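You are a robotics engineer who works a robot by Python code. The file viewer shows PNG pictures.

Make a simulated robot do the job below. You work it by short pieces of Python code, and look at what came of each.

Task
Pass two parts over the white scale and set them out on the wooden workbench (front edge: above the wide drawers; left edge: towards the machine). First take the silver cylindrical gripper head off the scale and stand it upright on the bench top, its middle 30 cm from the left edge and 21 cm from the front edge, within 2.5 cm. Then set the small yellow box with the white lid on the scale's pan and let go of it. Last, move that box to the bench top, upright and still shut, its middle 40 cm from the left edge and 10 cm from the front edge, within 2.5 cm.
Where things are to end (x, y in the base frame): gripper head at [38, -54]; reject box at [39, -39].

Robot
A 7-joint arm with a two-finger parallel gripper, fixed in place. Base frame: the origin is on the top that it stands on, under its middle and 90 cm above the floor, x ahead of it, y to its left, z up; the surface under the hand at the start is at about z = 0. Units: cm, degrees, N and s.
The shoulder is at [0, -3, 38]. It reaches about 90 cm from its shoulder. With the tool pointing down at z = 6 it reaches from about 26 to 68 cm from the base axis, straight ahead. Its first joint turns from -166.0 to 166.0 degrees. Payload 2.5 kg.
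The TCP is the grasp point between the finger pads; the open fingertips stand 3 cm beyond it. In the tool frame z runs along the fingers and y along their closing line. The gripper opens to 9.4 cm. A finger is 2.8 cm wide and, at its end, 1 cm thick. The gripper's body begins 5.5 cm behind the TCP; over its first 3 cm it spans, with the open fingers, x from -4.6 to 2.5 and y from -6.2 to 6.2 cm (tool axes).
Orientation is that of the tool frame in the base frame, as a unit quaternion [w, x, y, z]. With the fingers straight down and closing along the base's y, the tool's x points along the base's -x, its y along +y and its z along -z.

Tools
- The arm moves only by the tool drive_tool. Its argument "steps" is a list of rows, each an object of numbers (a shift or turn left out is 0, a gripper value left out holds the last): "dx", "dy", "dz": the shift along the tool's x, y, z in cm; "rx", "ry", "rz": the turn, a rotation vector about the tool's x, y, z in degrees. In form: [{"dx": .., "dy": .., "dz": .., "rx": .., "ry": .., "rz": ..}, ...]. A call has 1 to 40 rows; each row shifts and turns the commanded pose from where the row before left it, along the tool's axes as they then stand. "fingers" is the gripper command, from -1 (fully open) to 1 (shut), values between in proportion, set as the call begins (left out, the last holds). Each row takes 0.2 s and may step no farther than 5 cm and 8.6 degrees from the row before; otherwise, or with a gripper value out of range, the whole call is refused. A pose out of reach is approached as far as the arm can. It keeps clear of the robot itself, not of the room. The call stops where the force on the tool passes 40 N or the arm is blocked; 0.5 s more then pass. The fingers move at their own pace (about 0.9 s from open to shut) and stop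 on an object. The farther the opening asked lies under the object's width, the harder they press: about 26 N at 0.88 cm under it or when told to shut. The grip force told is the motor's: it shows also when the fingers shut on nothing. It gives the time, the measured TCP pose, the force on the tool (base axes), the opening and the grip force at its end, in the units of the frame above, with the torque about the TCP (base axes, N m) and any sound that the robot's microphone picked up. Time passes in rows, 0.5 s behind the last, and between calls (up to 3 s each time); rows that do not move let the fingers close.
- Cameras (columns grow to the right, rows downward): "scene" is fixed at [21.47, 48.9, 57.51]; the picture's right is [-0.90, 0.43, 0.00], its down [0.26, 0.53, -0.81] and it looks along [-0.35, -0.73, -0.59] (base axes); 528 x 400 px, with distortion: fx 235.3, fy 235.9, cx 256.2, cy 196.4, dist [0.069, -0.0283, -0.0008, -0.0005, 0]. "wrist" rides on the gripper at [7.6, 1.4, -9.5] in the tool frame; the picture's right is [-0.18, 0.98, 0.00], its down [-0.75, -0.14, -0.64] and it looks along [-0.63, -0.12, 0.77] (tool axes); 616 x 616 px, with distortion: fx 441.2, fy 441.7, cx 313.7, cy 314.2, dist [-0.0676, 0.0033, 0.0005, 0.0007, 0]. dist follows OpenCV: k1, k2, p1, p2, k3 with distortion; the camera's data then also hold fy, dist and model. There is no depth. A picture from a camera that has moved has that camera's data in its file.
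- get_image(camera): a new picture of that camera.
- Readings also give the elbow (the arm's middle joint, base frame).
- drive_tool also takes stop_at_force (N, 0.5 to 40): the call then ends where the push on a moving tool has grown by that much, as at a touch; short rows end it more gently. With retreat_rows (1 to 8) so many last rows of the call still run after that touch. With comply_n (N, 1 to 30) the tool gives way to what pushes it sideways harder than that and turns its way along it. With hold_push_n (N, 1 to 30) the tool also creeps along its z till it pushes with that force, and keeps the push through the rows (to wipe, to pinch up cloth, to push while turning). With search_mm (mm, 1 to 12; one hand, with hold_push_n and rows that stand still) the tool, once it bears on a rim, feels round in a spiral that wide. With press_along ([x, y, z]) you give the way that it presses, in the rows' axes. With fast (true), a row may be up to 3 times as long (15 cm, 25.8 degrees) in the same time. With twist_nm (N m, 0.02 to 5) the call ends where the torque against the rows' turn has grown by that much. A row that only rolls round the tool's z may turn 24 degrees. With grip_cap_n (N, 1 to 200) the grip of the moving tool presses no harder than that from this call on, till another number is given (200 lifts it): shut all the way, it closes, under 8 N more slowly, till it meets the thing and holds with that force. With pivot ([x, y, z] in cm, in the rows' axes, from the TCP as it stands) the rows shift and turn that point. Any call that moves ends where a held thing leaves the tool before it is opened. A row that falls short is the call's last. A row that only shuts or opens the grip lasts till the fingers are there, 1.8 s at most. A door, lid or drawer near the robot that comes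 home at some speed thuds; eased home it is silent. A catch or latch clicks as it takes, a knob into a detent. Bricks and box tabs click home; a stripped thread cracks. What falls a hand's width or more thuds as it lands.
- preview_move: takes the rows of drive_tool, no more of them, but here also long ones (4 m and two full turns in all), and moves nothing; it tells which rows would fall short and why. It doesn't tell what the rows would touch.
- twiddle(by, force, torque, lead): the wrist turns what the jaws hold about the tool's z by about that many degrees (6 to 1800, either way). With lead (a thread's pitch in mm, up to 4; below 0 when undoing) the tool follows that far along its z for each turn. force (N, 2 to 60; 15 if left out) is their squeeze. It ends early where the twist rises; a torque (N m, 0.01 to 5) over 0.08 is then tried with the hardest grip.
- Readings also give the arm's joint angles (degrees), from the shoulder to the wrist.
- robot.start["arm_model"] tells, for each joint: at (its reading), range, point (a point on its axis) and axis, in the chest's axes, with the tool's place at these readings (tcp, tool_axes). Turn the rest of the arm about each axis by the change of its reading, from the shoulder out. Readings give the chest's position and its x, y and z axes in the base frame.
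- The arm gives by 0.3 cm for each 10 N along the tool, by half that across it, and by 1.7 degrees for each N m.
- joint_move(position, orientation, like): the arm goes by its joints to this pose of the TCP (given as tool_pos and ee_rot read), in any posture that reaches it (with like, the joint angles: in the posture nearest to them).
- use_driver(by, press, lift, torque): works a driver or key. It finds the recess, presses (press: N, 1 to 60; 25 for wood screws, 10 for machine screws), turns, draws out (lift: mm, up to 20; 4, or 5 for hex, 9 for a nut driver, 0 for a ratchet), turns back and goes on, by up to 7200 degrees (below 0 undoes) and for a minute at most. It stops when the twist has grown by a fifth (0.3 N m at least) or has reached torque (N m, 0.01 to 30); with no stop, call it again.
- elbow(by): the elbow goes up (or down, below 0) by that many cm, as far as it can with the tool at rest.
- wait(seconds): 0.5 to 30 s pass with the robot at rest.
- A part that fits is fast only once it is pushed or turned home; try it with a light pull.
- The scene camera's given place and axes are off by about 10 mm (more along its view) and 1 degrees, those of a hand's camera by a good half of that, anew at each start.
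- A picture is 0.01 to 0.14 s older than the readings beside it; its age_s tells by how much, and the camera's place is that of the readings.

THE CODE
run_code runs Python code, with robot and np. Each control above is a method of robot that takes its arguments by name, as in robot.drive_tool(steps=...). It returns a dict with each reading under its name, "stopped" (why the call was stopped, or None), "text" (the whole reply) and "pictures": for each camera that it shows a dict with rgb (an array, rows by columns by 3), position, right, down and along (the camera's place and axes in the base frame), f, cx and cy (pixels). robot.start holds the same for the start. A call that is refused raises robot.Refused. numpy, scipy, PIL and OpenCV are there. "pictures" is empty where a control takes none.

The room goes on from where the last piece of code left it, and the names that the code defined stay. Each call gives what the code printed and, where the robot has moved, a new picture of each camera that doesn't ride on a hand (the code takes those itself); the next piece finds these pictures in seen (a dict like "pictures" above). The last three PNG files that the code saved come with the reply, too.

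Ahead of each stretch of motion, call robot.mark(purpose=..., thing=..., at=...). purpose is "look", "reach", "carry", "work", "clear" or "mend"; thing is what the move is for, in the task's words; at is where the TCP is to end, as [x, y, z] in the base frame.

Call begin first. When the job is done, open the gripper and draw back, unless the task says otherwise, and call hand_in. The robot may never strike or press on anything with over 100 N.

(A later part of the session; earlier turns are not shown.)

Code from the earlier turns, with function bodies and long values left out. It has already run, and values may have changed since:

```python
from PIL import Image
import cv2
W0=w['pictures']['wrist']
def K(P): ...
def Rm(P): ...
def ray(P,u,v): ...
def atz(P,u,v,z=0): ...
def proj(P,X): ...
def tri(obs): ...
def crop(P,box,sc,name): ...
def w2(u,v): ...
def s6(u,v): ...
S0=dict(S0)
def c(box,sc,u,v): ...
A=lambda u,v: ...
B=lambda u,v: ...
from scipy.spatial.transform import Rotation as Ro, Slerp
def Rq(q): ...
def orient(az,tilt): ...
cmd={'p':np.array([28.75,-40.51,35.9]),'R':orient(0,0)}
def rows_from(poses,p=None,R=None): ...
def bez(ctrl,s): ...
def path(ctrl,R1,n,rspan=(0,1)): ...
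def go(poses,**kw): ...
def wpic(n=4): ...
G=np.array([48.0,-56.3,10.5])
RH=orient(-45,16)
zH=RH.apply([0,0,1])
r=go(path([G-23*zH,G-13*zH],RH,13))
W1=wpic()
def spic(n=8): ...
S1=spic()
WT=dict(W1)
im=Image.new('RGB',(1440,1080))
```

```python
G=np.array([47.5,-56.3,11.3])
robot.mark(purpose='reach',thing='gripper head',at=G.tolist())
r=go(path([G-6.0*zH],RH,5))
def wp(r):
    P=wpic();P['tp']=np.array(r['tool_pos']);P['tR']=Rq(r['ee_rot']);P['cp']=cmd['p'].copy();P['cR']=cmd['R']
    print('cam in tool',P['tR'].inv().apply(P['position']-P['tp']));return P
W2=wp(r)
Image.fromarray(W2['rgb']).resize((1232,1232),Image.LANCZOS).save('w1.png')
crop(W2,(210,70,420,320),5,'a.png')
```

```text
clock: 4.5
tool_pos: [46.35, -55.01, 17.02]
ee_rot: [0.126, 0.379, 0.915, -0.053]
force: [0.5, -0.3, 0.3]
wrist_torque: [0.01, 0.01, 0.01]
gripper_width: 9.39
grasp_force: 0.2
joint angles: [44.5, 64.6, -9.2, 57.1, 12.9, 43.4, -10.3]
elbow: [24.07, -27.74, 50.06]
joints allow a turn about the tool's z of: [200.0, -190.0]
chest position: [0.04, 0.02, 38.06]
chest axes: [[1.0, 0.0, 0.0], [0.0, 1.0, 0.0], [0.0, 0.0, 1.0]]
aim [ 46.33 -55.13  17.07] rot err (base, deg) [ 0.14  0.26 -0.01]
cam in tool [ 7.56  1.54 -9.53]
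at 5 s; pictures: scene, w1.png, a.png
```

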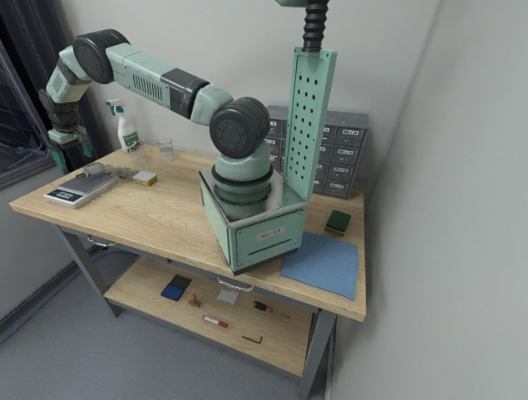

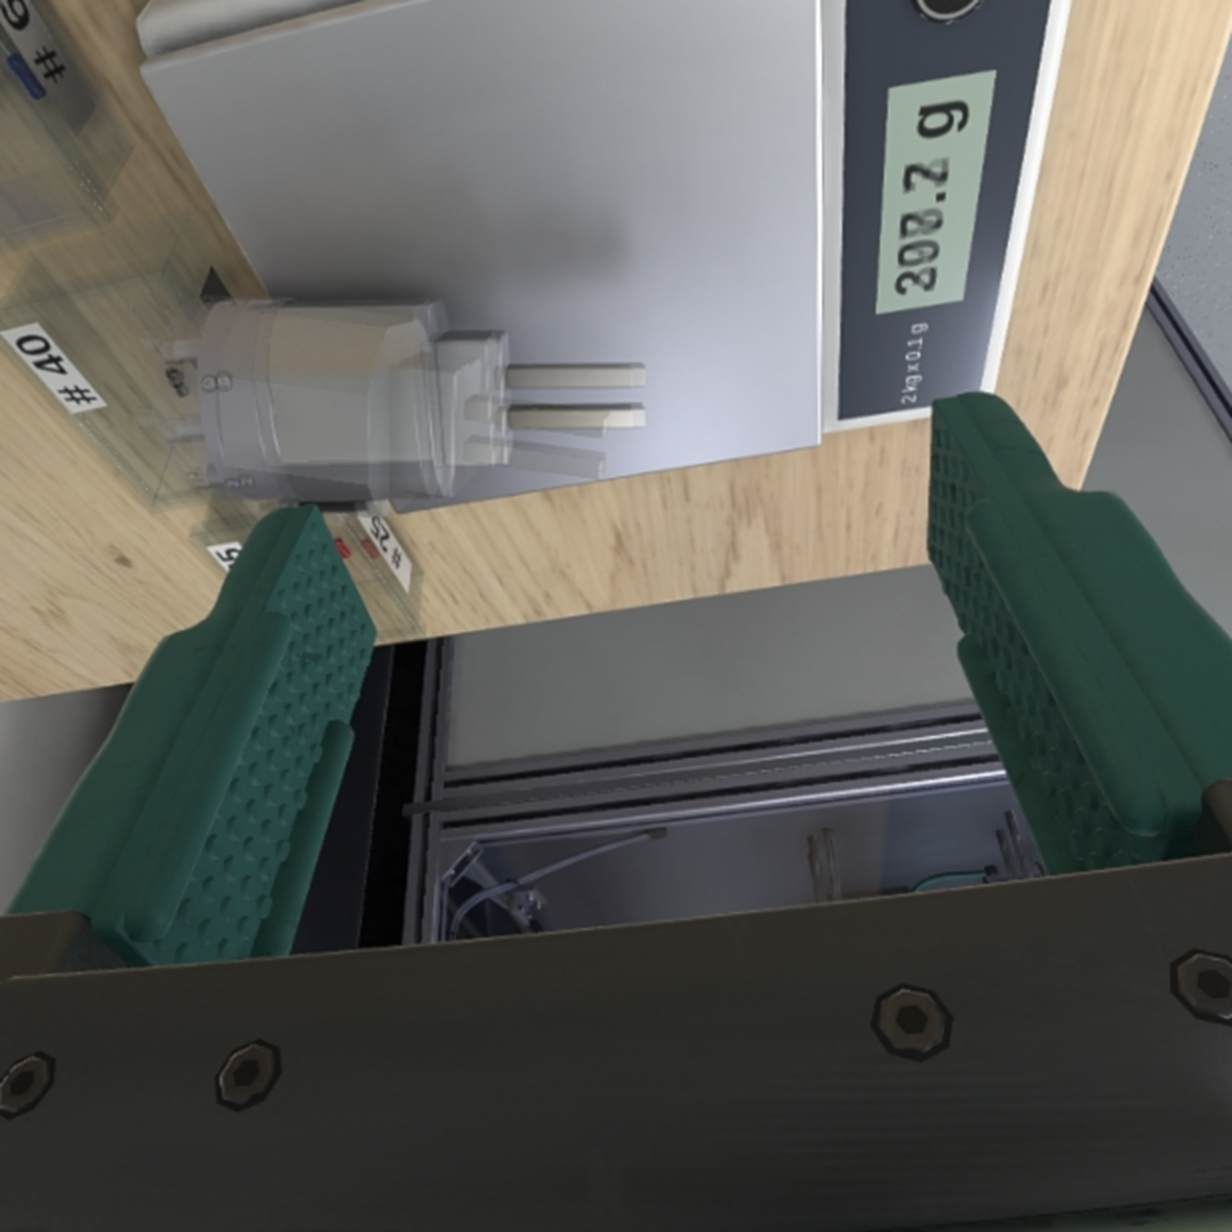

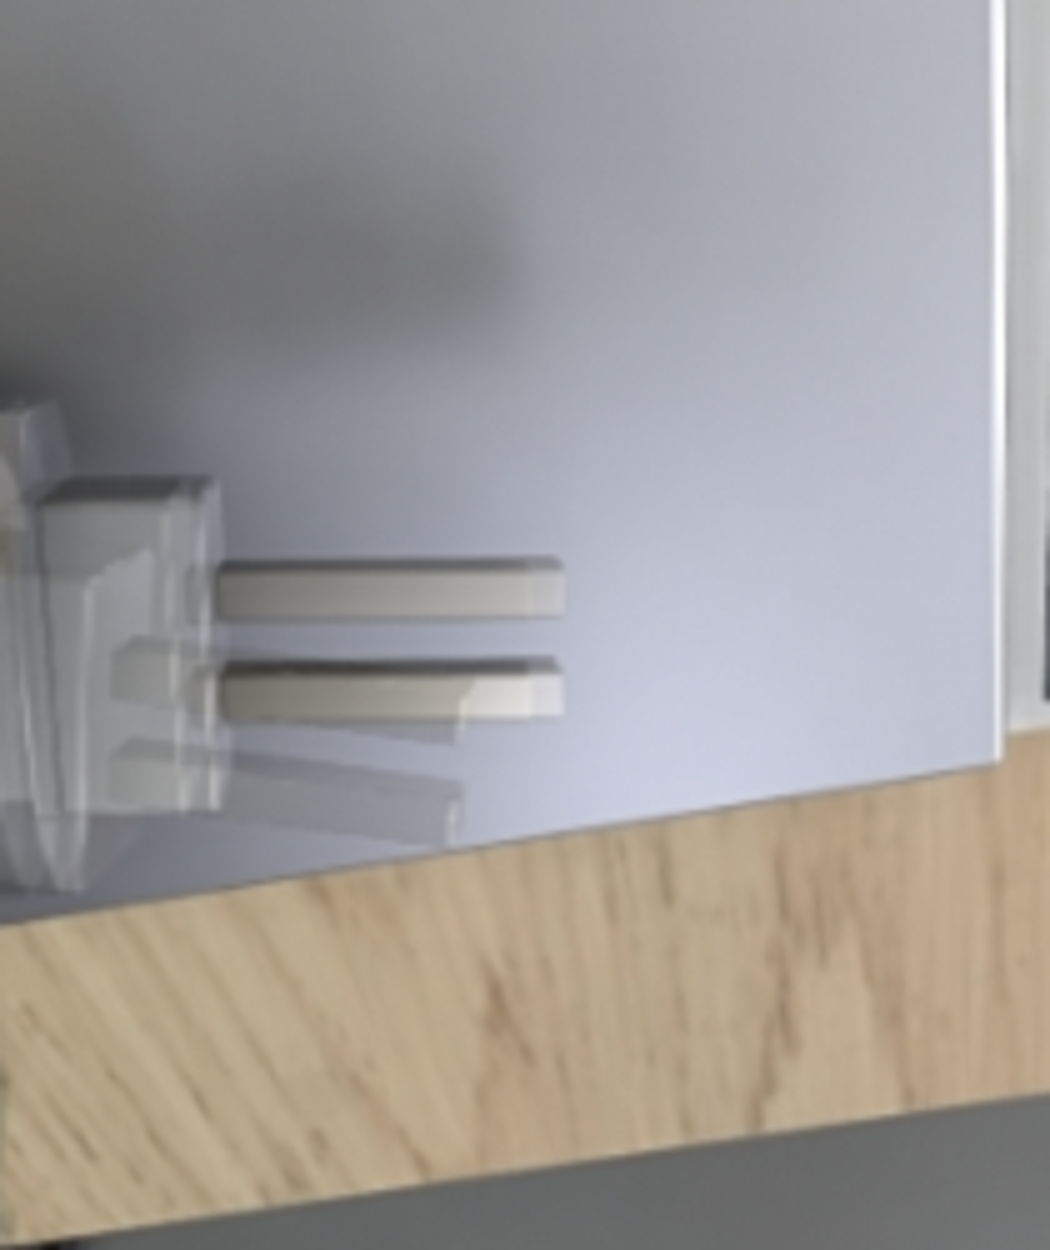

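```python
Wa=wpic(1); Wb=wpic(4); Wc=wpic(1)
print(np.abs(Wa['rgb'].astype(float)-Wc['rgb'])[130:270,60:340].mean(), np.abs(Wa['rgb'].astype(float)-Wc['rgb'])[10:100,200:380].mean())
W2=wp(r)
Image.fromarray(W2['rgb']).resize((1232,1232),Image.LANCZOS).save('w1.png')
crop(W2,(50,110,350,300),5,'a.png')
S2=spic()
crop(S2,(40,130,160,215),12,'b.png')
```

```text
2.054923469387755 2.4129012345679013
cam in tool [ 7.56  1.54 -9.54]
at 5 s; pictures: w1.png, a.png, b.png
```

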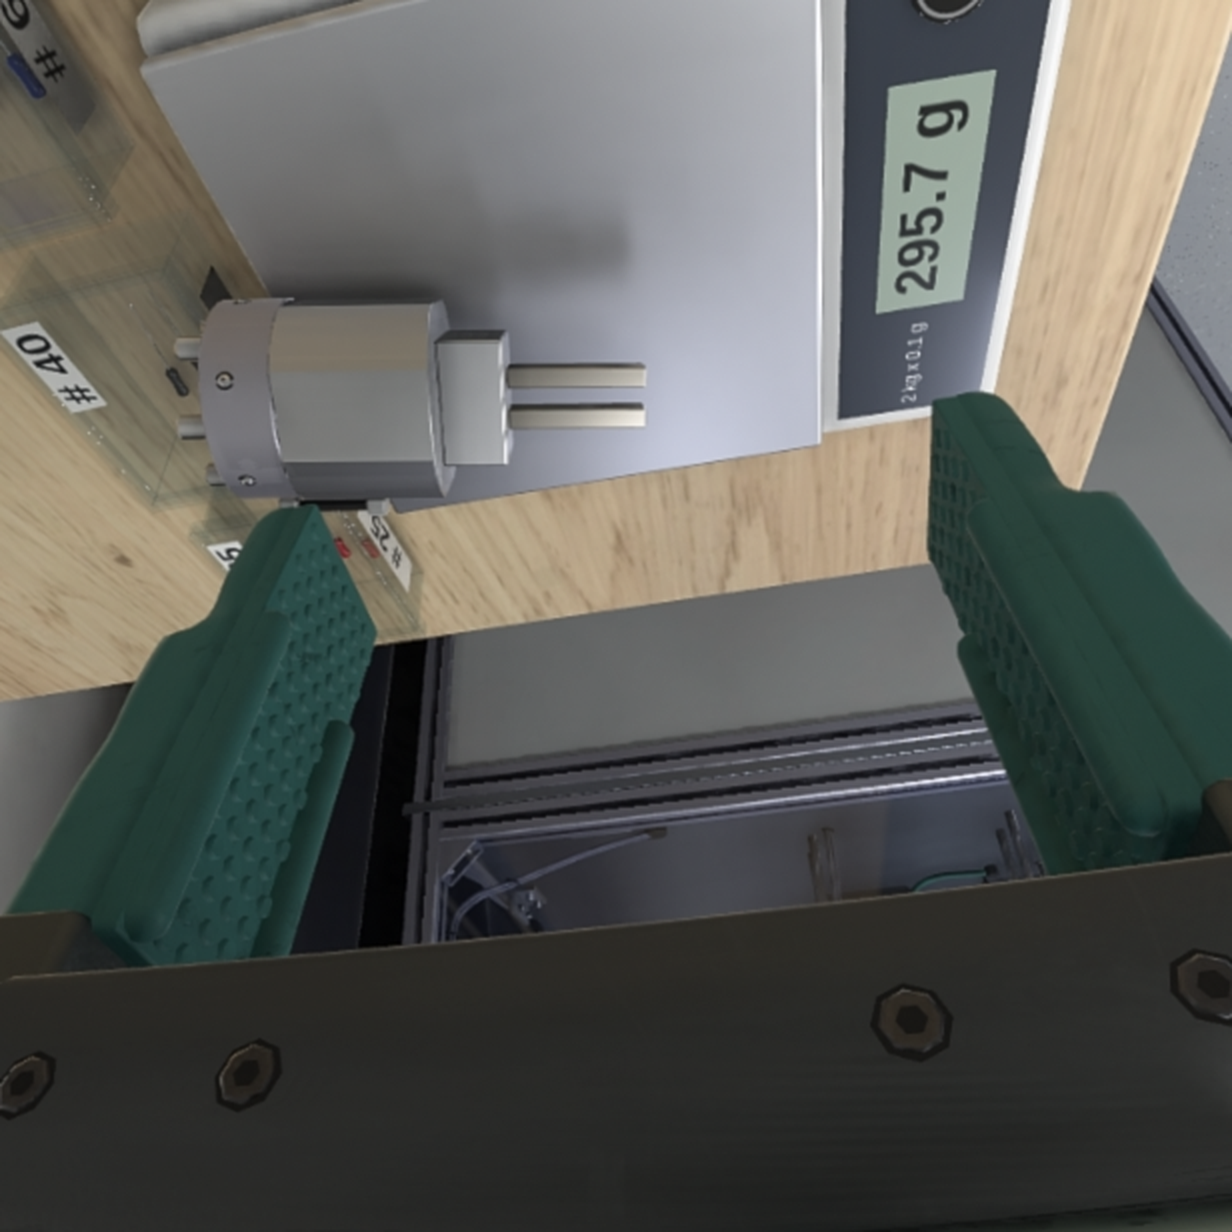

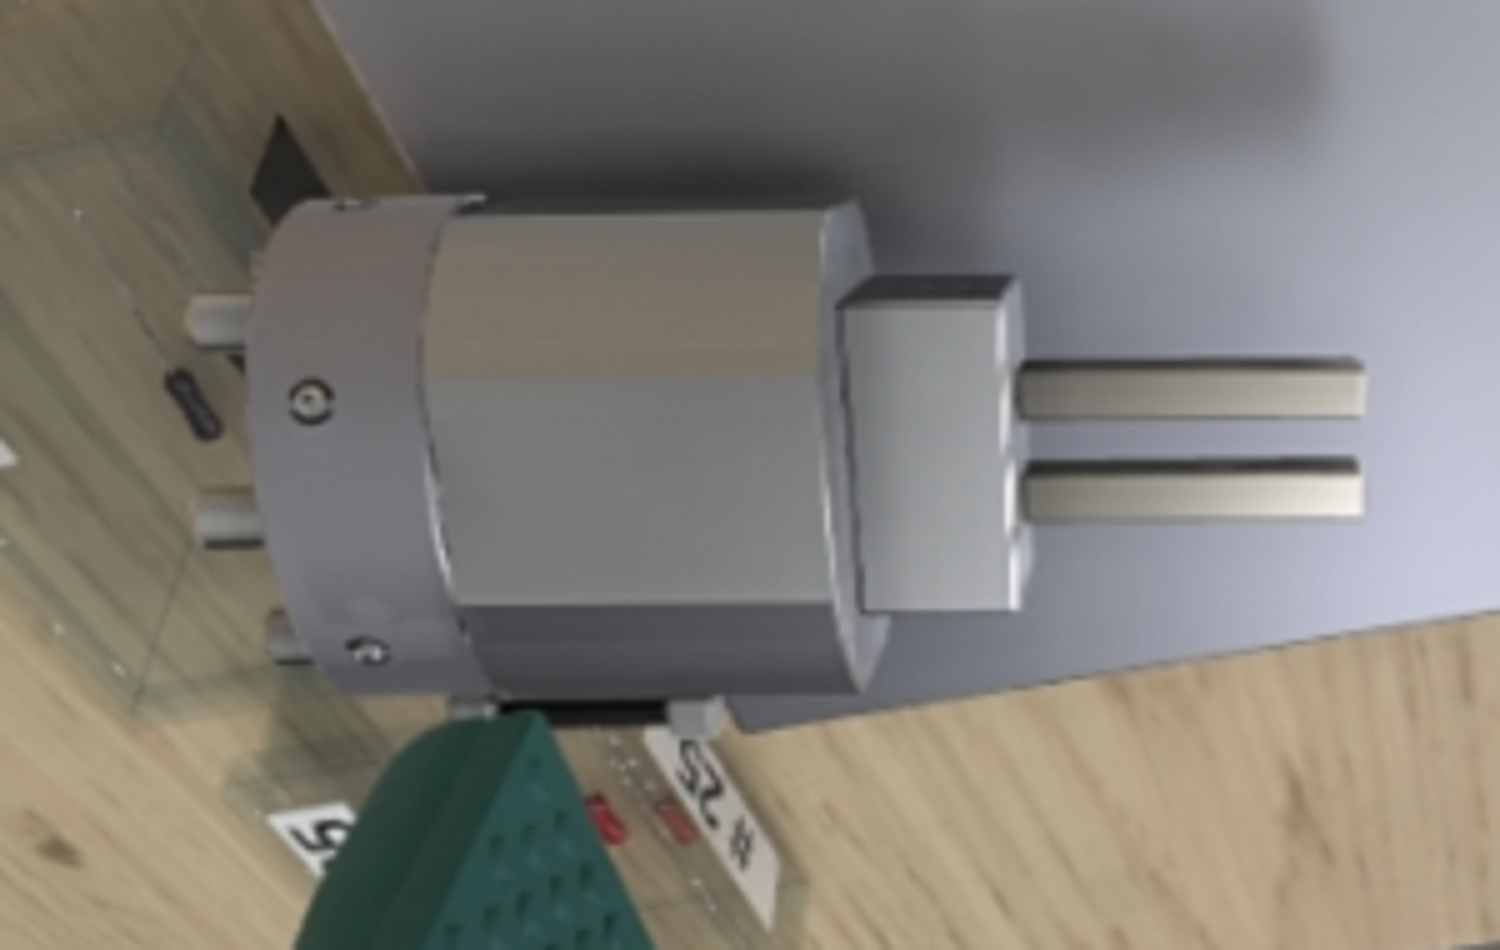

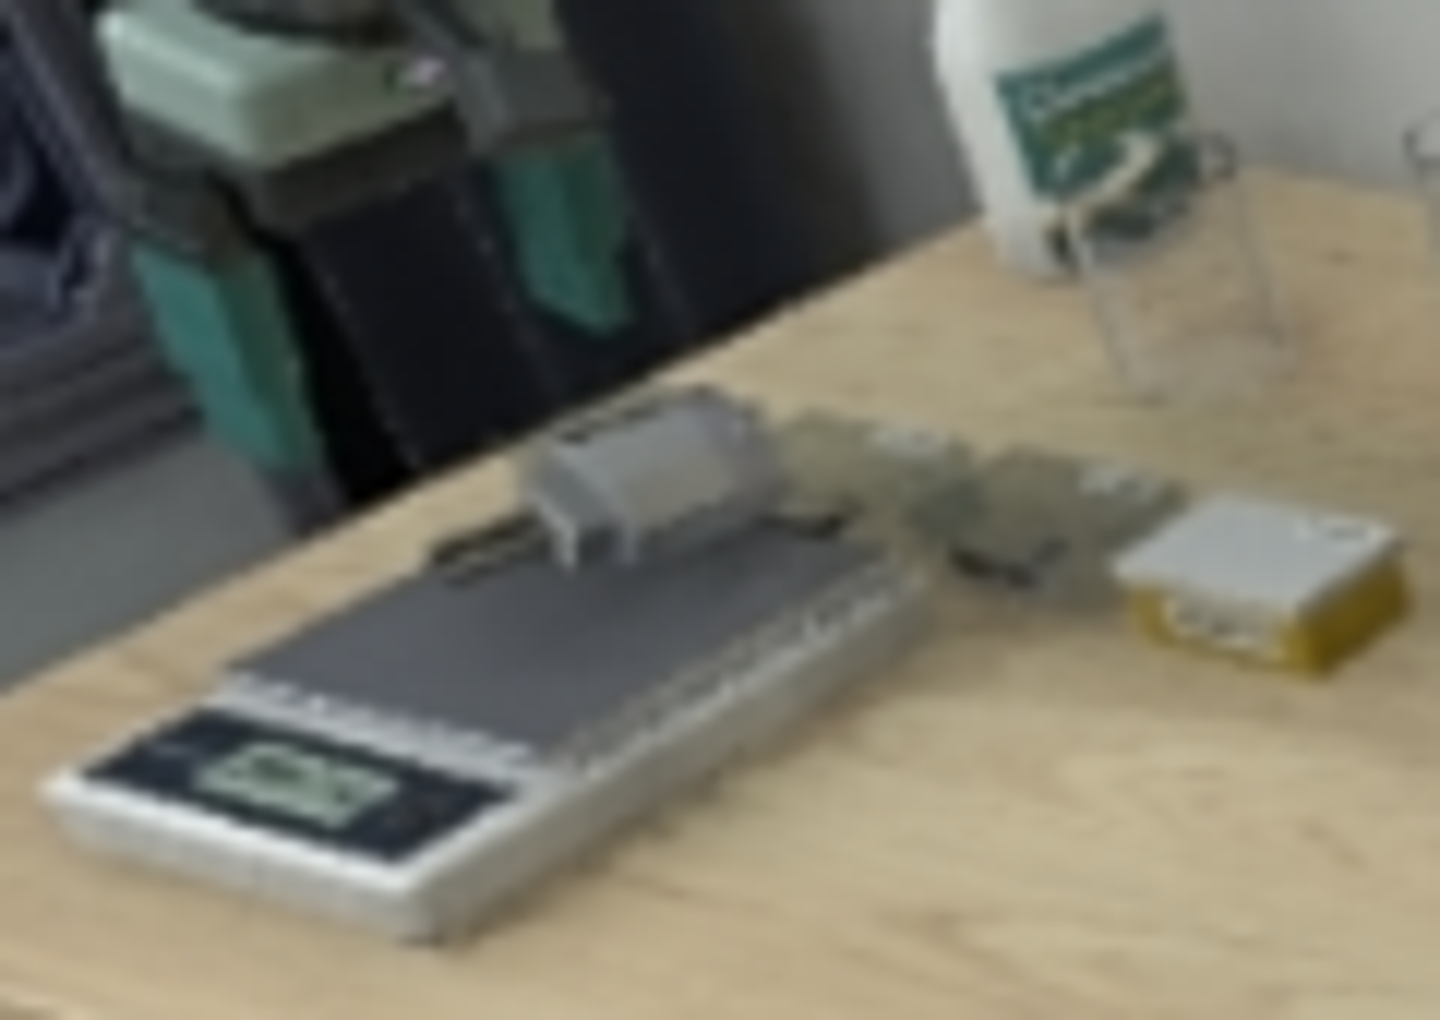

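```python
E=np.array([[1,-1,0],[1,1,0],[0,0,2**.5]])/2**.5   # bench-aligned axes: e1 outward, e2 to the front
def shift(a,b,box):
    g=lambda P:cv2.cvtColor(P['rgb'],cv2.COLOR_RGB2GRAY).astype(np.float32)
    from scipy.optimize import least_squares
    from scipy.ndimage import map_coordinates,gaussian_filter
    ga,gb=gaussian_filter(g(a),.7),gaussian_filter(g(b),.7); yy,xx=np.mgrid[box[1]:box[3],box[0]:box[2]]
    f=lambda p:(map_coordinates(gb.astype(float),[yy+p[1],xx+p[0]],order=3)*p[2]-ga[yy,xx]).ravel()
    return least_squares(f,[0.01,0.01,1],loss='soft_l1',f_scale=3).x
print('head top',shift(S0,S1,(64,155,86,170)),'body',shift(S0,S1,(68,168,90,180)),'scale',shift(S0,S1,(42,190,85,210)))
im=Image.new('RGB',(1440,900))
for i,P in enumerate((S0,S1)): im.paste(Image.fromarray(P['rgb']).crop((60,148,96,193)).resize((720,900),Image.NEAREST),(720*i,0))
im.save('a.png')
C1=lambda u,v:c((230,40),6,u,v)
for nm,p,z in [('footL',(374,130),3.2),('footR',(457,120),3.2),('fbL',(284,255),8.3),('fbR',(545,222),8.3),('ftL',(280,500),12),('ftR',(566,467),12),('top',(472,905),14.3),('rimL',(146,870),13.7),('rimR',(794,830),13.7)]:
    print(nm,E@atz(W1,*C1(*p),z))
C2=lambda u,v:c((50,110),5,u,v); D2=lambda u,v:c((40,130),12,u,v)
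X,e=tri([(W2,*C2(1363,440)),(S2,*D2(432,565))]);print('jaw tip',E@X,e)
for nm,p,z in [('tip',(1363,440),6),('root',(1022,442),6),('f1',(425,380),7.3),('f2',(812,373),7.3),('f3',(462,605),8.7),('f4',(830,601),8.7)]:
    print(nm,E@atz(W2,*C2(*p),z))
for nm,a,b in [('panBR',(231,33),(141,68)),('panBL',(419,421),(397,513)),('panFL',(779,359),(819,443)),('lcd1',(823,244),(876,314)),('lcd2',(897,232),(962,300)),('lcd3',(823,50),(888,88)),('lcd4',(910,34),(996,69)),('lab',(128,247),(36,322)),('lab2',(178,321),(106,404))]:
    X,e=tri([(W1,*w2(*a)),(W2,*w2(*b))]);print(nm,E@X,e)
```

```text
head top [0.05 0.03 1.07] body [ 0.04 -0.01  1.02] scale [-0.  0.  1.]
footL [72.73 -6.56  3.2 ]
footR [72.8  -5.74  3.2 ]
fbL [71.25 -7.09  8.3 ]
fbR [71.42 -4.91  8.3 ]
ftL [71.22 -7.1  12.  ]
ftR [71.41 -4.96 12.  ]
top [73.42 -6.15 14.3 ]
rimL [73.02 -8.61 13.7 ]
rimR [73.73 -3.67 13.7 ]
jaw tip [78.07 -6.    5.51] [array([2.8, 2.5]), array([0.6, 0.1])]
tip [77.44 -6.08  6.  ]
root [76.66 -9.58  6.  ]
f1 [ 73.57 -14.44   7.3 ]
f2 [ 74.34 -10.9    7.3 ]
f3 [ 75.12 -14.6    8.7 ]
f4 [ 75.91 -11.18   8.7 ]
panBR [ 67.99 -15.31   3.62] [array([-0.4, -0.7]), array([0.6, 0.9])]
panBL [ 81.65 -14.94   4.55] [array([0.7, 0.2]), array([-0.8, -0.2])]
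panFL [81.56 -1.36  4.7 ] [array([ 0.7, -0.4]), array([-0.8,  0.4])]
lcd1 [77.66  0.35  4.08] [array([ 0.6, -0.5]), array([-0.7,  0.6])]
lcd2 [77.98  2.84  3.65] [array([ 0.2, -0.3]), array([-0.3,  0.3])]
lcd3 [71.47  0.33  4.43] [array([ 0.3, -0.6]), array([-0.4,  0.7])]
lcd4 [71.57  2.73  4.2 ] [array([ 0.2, -0.5]), array([-0.3,  0.5])]
lab [ 72.87 -21.61   3.97] [array([-0.4, -0.4]), array([0.6, 0.5])]
lab2 [ 75.98 -21.81   3.7 ] [array([-0., -0.]), array([ 0.1, -0. ])]
at 5 s; pictures: a.png
```

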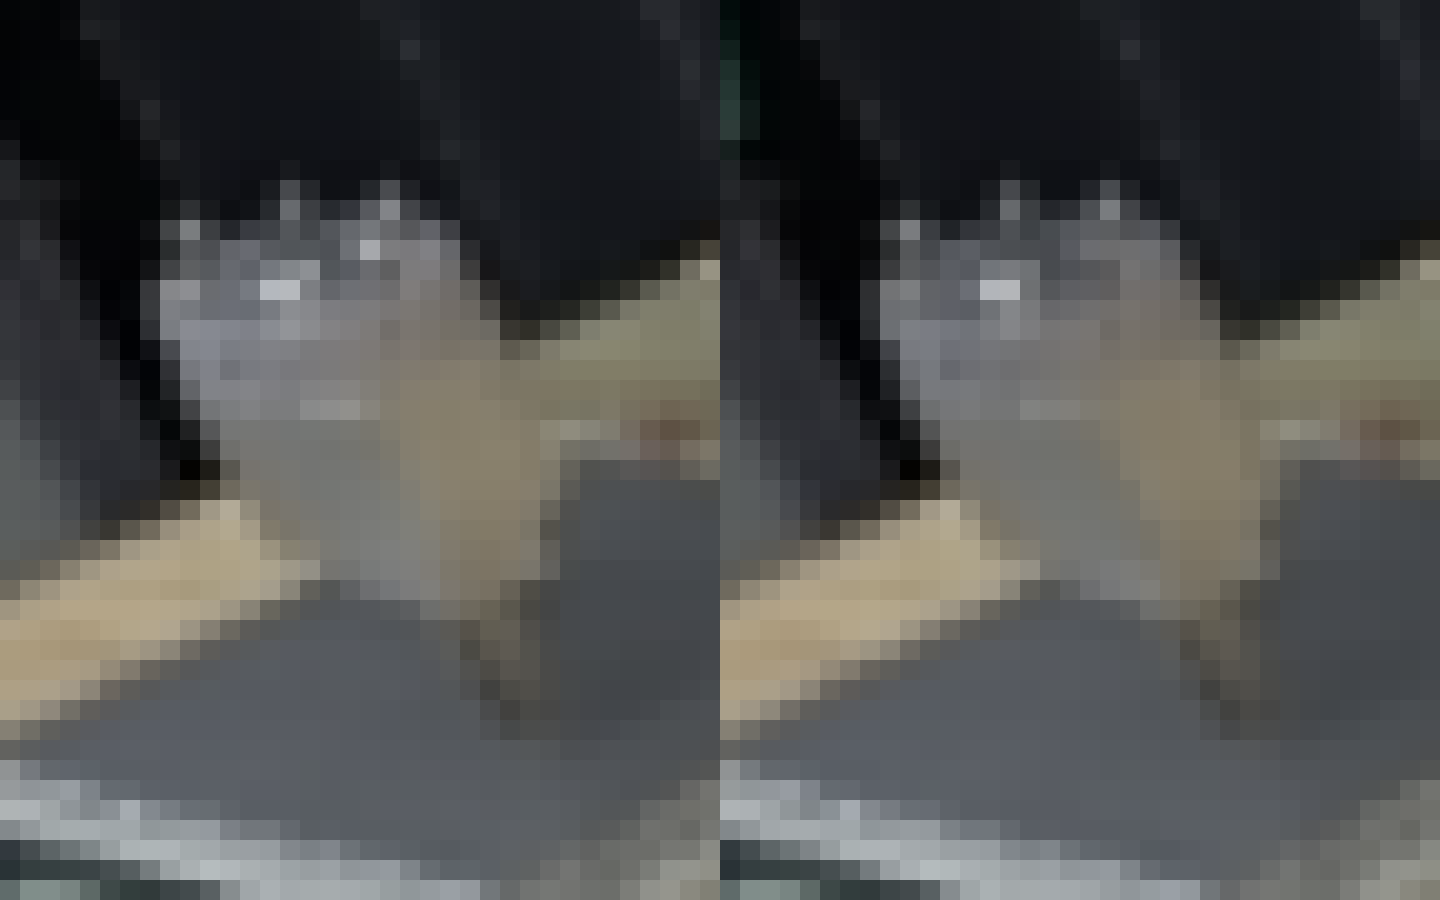

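```python
from scipy.optimize import least_squares
Bw0=lambda u,v:c((100,170),5,u,v); Lw0=lambda u,v:c((80,0),8,u,v); Ls=lambda u,v:c((115,155),22,u,v); Fs1=lambda u,v:c((30,100),11,u,v)
cams={'W0':W0,'W1':W1,'W2':W2,'S':S0}
obs={ # name: {cam:(u,v)}
'panBR':{'W0':Bw0(265,148),'W1':w2(231,33),'W2':w2(141,68),'S':B(1040,437)},
'panFR':{'W0':Bw0(842,465),'S':B(630,665)},
'panBL':{'W1':w2(419,421),'W2':C2(742,731)},
'panFL':{'W1':w2(779,359),'W2':w2(819,443),'S':B(250,577)},
'lcd1':{'W0':A(715,660),'W1':w2(823,244),'W2':w2(876,314)},
'lcd2':{'W0':A(846,722),'W1':w2(897,232),'W2':w2(962,300)},
'lcd3':{'W0':A(915,397),'W1':w2(823,50),'W2':w2(888,88)},
'lcd4':{'W0':Bw0(906,644),'W1':w2(910,34),'W2':w2(996,69)},
'pn1':{'W0':A(782,880),'W1':w2(916,321)},
'pn2':{'W0':A(558,775),'W1':w2(797,341),'W2':w2(838,420)},
'l40a':{'W0':w2(151,408),'W1':w2(128,247),'W2':w2(36,322)},
'l40b':{'W0':w2(136,449),'W1':w2(178,321),'W2':w2(106,404)},
'l40c':{'W0':w2(116,439),'W1':w2(148,329),'W2':w2(72,413)},
'l25a':{'W0':w2(115,537),'W1':w2(281,451)},
'knot':{'W1':w2(172,482),'W2':w2(122,559)},
'corner':{'W0':w2(494,796),'S':s6(53,561)},
'lid1':{'W0':Lw0(385,15),'S':Ls(925,422)},'lid2':{'W0':Lw0(900,352),'S':Ls(722,565)},
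'lid3':{'W0':Lw0(598,1008),'S':Ls(378,492)},'lid4':{'W0':Lw0(125,728),'S':Ls(590,355)},
'htop':{'W0':A(320,782),'W1':C1(472,905),'S':B(483,215)},
'pin1':{'W0':A(460,782),'W1':C1(612,772)},'pin2':{'W0':A(434,880),'W1':C1(722,952)},'pin3':{'W0':A(300,905),'W1':C1(586,1110)},'pin4':{'W0':A(335,702),'W1':C1(350,772)},
}
edges={'left':[('W0',w2(2,594)),('W0',w2(140,651)),('W0',w2(360,743)),('W0',w2(490,795)),('W1',w2(2,633)),('W1',w2(400,568)),('W1',w2(920,484)),('W2',w2(2,702)),('W2',w2(400,642)),('W2',w2(925,563))],
       'front':[('W0',w2(1220,2)),('W0',w2(497,793)),('W0',w2(628,650)),('W1',w2(1115,2)),('W1',w2(1024,410)),('W2',w2(1230,50)),('W2',w2(1090,485))]}
levels=[(['panBR','panFR','panBL','panFL'],None),(['lcd1','lcd2','lcd3','lcd4','pn1','pn2'],None),(['lid1','lid2','lid3','lid4'],None),(['knot','corner'],0.),(['pin1','pin2','pin3','pin4'],None)]
F=lambda u,v:c((110,240),8,u,v); F2=lambda u,v:c((450,190),8,u-720,v)
fing=[(F(382,95),(1,-1)),(F(634,602),(-1,-1)),(F2(848,82),(1,1)),(F2(830,700),(-1,1))]
def adj(P,d):
    Q=dict(P);R=Rm(P);Q['position']=P['position']+R.T@d[:3]
    Q['right'],Q['down'],Q['along']=Ro.from_rotvec(d[3:],degrees=True).as_matrix()@R;return Q
def BA():
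    names=list(obs); X0=np.array([tri([(cams[k],*uv) for k,uv in obs[n].items()])[0] for n in names]); ck=list(cams)
    def unpack(x):
        he=x[:6]; C={k:adj(cams[k],x[6+6*i:12+6*i]+(he if k!='S' else 0)) for i,k in enumerate(ck)}
        o=6+6*len(ck); return he,C,x[o:o+3],x[o+3:o+6],dict(zip(names,x[o+6:].reshape(-1,3)))
    def res(x):
        he,C,fg,bn,X=unpack(x); r=list(he/0.55)
        for i,k in enumerate(ck): r+=list(x[6+6*i:12+6*i]/(np.array([1,1,1.5,1,1,1]) if k=='S' else np.array([.07]*3+[.12]*3)))
        for n in names:
            for k,uv in obs[n].items(): r+=list((proj(C[k],X[n])[0]-uv)/(0.5 if k=='S' else 0.6))
        for ns,z in levels:
            zs=np.array([X[n][2] for n in ns]); r+=list((zs-(zs.mean() if z is None else z))/0.05)
        a=np.radians(bn[0]); n1=np.array([np.cos(a),np.sin(a),0]); n2=np.array([-np.sin(a),np.cos(a),0])
        for k,uv in edges['left']: r.append((atz(C[k],*uv)@n1-bn[1])/0.15)
        for k,uv in edges['front']: r.append((atz(C[k],*uv)@n2-bn[2])/0.1)
        T=adj(WT,he)
        for uv,(sx,sy) in fing: r+=list((proj(T,[sx*fg[0],sy*fg[1],fg[2]])[0]-uv)/1.0)
        r+=[(fg[0]-1.4)/.06,(fg[1]-4.72)/.05,(fg[2]-2.9)/.3]
        return np.array(r)
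    x0=np.r_[np.zeros(6+6*len(ck)),[1.4,4.7,2.8],[-45,94.5,10],X0.ravel()]
    s=least_squares(res,x0,loss='soft_l1',f_scale=2); print('cost',s.cost,len(s.fun)-len(x0))
    sd=np.sqrt(np.diag(np.linalg.pinv(s.jac.T@s.jac))); print('sd he',sd[:6])
    return unpack(s.x)
he,CC,fg,bn,XX=BA()
print('he',he,'finger',fg,'bench',bn)
for n in XX: print(n,E@XX[n])
for nm,p in [('glass1',(840,305)),('glass2',(1010,290)),('spray',(790,245))]: print(nm,E@atz(CC['S'],*s6(*p)))
```

```text
cost 19.923397901712576 91
sd he [0.06 0.14 0.16 0.19 0.21 0.15]
he [-0.02 -0.56  0.21  0.71 -0.09 -0.02] finger [1.38 4.75 2.75] bench [-44.83  94.93  10.04]
panBR [ 67.9  -14.92   3.87]
panFR [67.97 -1.2   3.88]
panBL [ 82.09 -15.07   3.88]
panFL [82.15 -1.25  3.87]
lcd1 [78.18  0.49  3.19]
lcd2 [78.2   2.9   3.18]
lcd3 [71.97  0.53  3.18]
lcd4 [71.97  2.94  3.18]
pn1 [82.02  3.84  3.18]
pn2 [82.01 -0.5   3.19]
l40a [ 72.99 -21.56   3.57]
l40b [ 75.99 -21.63   3.51]
l40c [ 75.94 -22.71   3.63]
l25a [ 82.49 -21.14   3.59]
knot [ 86.12 -29.45  -0.  ]
corner [94.76 10.24  0.  ]
lid1 [ 53.03 -23.38   3.  ]
lid2 [ 53.01 -17.62   3.  ]
lid3 [ 61.21 -17.65   3.  ]
lid4 [ 61.2  -23.39   3.  ]
htop [72.95 -6.02 14.44]
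pin1 [71.63 -4.81 14.9 ]
pin2 [73.38 -4.28 14.88]
pin3 [74.72 -5.48 14.89]
pin4 [71.25 -6.54 14.9 ]
glass1 [ 73.93 -35.84   0.  ]
glass2 [ 62.26 -43.3    0.  ]
spray [ 86.56 -44.03   0.  ]
at 5 s; pictures: none, as the robot has not moved
```

```python
dn=['f','w','zb','zt','zj','rx','ry','j1','j2','jy','ztop']
d0=np.array([2.25,1.08,4.8,8.3,3.4,1.7,1.0,.25,.85,.4,10.6])
def hp(d,e): return np.array(eval(e,dict(zip(dn,d))),float)
stand=[('W1',C1(374,130),'(-j2,-jy,0)'),('W1',C1(457,120),'(-j2,jy,0)'),('W1',C1(284,255),'(-f,-w,zb)'),('W1',C1(545,222),'(-f,w,zb)'),('W1',C1(280,500),'(-f,-w,zt)'),('W1',C1(566,467),'(-f,w,zt)'),('W1',C1(472,905),'(0,0,ztop)'),
('W1',C1(158,410),'(-w,-f,zb)'),('W1',C1(707,350),'(-w,f,zb)'),
('W0',A(475,233),'(-j2,-jy,0)'),('W0',A(520,255),'(-j2,jy,0)'),('W0',A(420,365),'(-f,-w,zb)'),('W0',A(555,425),'(-f,w,zb)'),('W0',A(368,520),'(-f,-w,zt)'),('W0',A(520,595),'(-f,w,zt)'),('W0',A(320,782),'(0,0,ztop)'),('W0',A(416,318),'(-rx,-ry,zj)'),('S',B(483,215),'(0,0,ztop)')]
lying=[('W2',C2(*p),e) for p,e in [((425,380),'(-w,f,zt)'),((814,373),'(-w,f,zb)'),((462,605),'(w,f,zt)'),((832,601),'(w,f,zb)'),((824,209),'(-f,w,zb)'),((455,215),'(-f,w,zt)'),((855,199),'(-f,-w,zb)'),
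((840,303),'(-rx,ry,zb)'),((1003,302),'(-rx,ry,zj)'),((862,611),'(rx,ry,zb)'),((1018,610),'(rx,ry,zj)'),((1017,275),'(-rx,-ry,zj)'),((872,276),'(-rx,-ry,zb)'),
((1365,366),'(-j2,jy,0)'),((1365,416),'(-j1,jy,0)'),((1357,356),'(-j2,-jy,0)'),((1363,473),'(j1,jy,0)'),((1363,515),'(j2,jy,0)'),((1355,457),'(j1,-jy,0)'),((1020,418),'(-j1,jy,zj)'),((1026,520),'(j2,jy,zj)')]]+[('S',D2(432,565),'(0,0,0)')]
def lieR(yaw,pitch,roll):
    # head axes in bench axes: X=e1, Y=up, Z=-e2
    R0=Ro.from_matrix(np.array([[1,0,0],[0,0,1],[0,-1,0]]).T)
    return Ro.from_matrix(E.T)*Ro.from_euler('z',yaw,degrees=True)*R0*Ro.from_euler('x',pitch,degrees=True)*Ro.from_euler('z',roll,degrees=True)
def fithead(panz):
    def res(x):
        d=x[:11];r=[]
        Rs=Ro.from_euler('z',x[14]-45,degrees=True)
        for k,uv,e in stand: r+=list((proj(CC[k],E.T@x[11:14]+Rs.apply(hp(d,e)))[0]-uv)/.6)
        r.append((x[13]-panz)/.02)
        Rl=lieR(*x[18:21])
        for k,uv,e in lying: r+=list((proj(CC[k],E.T@x[15:18]+Rl.apply(hp(d,e)-[0,0,6.5]))[0]-uv)/.6)
        return np.array(r)
    s=least_squares(res,np.r_[d0,73,-6,panz,0,76.5,-12.5,6.3,-12,0,33],loss='soft_l1',f_scale=2)
    sd=np.sqrt(np.diag(np.linalg.pinv(s.jac.T@s.jac)))
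    print(s.cost,dict(zip(dn,s.x[:11].round(2))));print('stand',s.x[11:15],'lying centre',s.x[15:18],'ypr',s.x[18:21],'sd',sd[15:21]);return s.x
hx=fithead(3.87); HD=hx[:11]
def wire(d):
    f,w,zb,zt,zj,rx,ry,j1,j2,jy,ztop=d; L=[]
    def box(x0,x1,y0,y1,z0,z1):
        for z in (z0,z1): L.append([(x0,y0,z),(x1,y0,z),(x1,y1,z),(x0,y1,z),(x0,y0,z)])
        for x in (x0,x1):
            for y in (y0,y1): L.append([(x,y,z0),(x,y,z1)])
    box(-j2,-j1,-jy,jy,0,zj);box(j1,j2,-jy,jy,0,zj);box(-rx,rx,-ry,ry,zj,zb)
    R=np.hypot(f,w);t=np.linspace(0,2*np.pi,60)
    for z in (zb,zt): L.append(np.c_[np.clip(R*np.cos(t),-f,f),np.clip(R*np.sin(t),-f,f),z+0*t])
    for a,b in [(f,w),(w,f)]:
        for s1 in (1,-1):
            for s2 in (1,-1): L.append([(a*s1,b*s2,zb),(a*s1,b*s2,zt)])
    L.append(np.c_[2.4*np.cos(t),2.4*np.sin(t),ztop-.4+0*t])
    return [np.array(l,float) for l in L]
def overlay(P,lines,box,sc,name):
    im=np.array(Image.fromarray(P['rgb']).crop(box).resize(((box[2]-box[0])*sc,(box[3]-box[1])*sc),Image.BICUBIC))
    for l in lines:
        q=((proj(P,l)-box[:2]+.5)*sc-.5); cv2.polylines(im,[np.round(q*16).astype(np.int32)],False,(255,0,0),1,cv2.LINE_AA,4)
    Image.fromarray(im).save(name)
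Rl=lieR(*hx[18:21]); Hc=E.T@hx[15:18]
ls=[Hc+Rl.apply(l-[0,0,6.5]) for l in wire(HD)]
overlay(CC['W2'],ls,(50,110,350,300),5,'a.png')
SC=dict(CC['S']);SC['rgb']=S2['rgb'];overlay(SC,ls,(60,150,120,195),20,'b.png')
Rs=Ro.from_euler('z',hx[14]-45,degrees=True)
overlay(CC['W1'],[E.T@hx[11:14]+Rs.apply(l) for l in wire(HD)],(230,40,390,250),6,'c.png')
def inhead(P,uv,R,c0,ax,val):
    o,d=ray(P,*uv);o=R.inv().apply(o-c0);d=R.inv().apply(d);return o+d*(val-o[ax])/d[ax]
for p in [(450,712),(498,712),(668,715),(722,715),(690,738),(600,725)]: print('tube',inhead(CC['W2'],C2(*p),Rl,Hc-Rl.apply([0,0,6.5]),1,0))
for p in [(455,1128)]: print('tubeW1',inhead(CC['W1'],C1(*p),Rs,E.T@hx[11:14],2,9.0))
for p in [(128,688),(132,760)]: print('knob',inhead(CC['W1'],C1(*p),Rs,E.T@hx[11:14],0,0))
```

```text
26.888726950735876 {'f': np.float64(2.29), 'w': np.float64(1.03), 'zb': np.float64(5.0), 'zt': np.float64(8.45), 'zj': np.float64(3.41), 'rx': np.float64(1.47), 'ry': np.float64(1.01), 'j1': np.float64(0.28), 'j2': np.float64(0.74), 'jy': np.float64(0.38), 'ztop': np.float64(10.37)}
stand [73.13 -6.05  3.87 -4.75] lying centre [ 75.5  -12.39   6.3 ] ypr [-11.64   0.88  31.09] sd [0.08 0.02 0.09 0.41 0.46 0.5 ]
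tube [2.73 0.   9.56]
tube [2.74 0.   9.06]
tube [2.81 0.   7.27]
tube [2.82 0.   6.7 ]
tube [3.07 0.   7.07]
tube [2.91 0.   8.  ]
tubeW1 [ 3.61 -0.47  9.  ]
knob [ 0.   -2.68  7.22]
knob [ 0.   -2.62  8.16]
at 5 s; pictures: a.png, b.png, c.png
```

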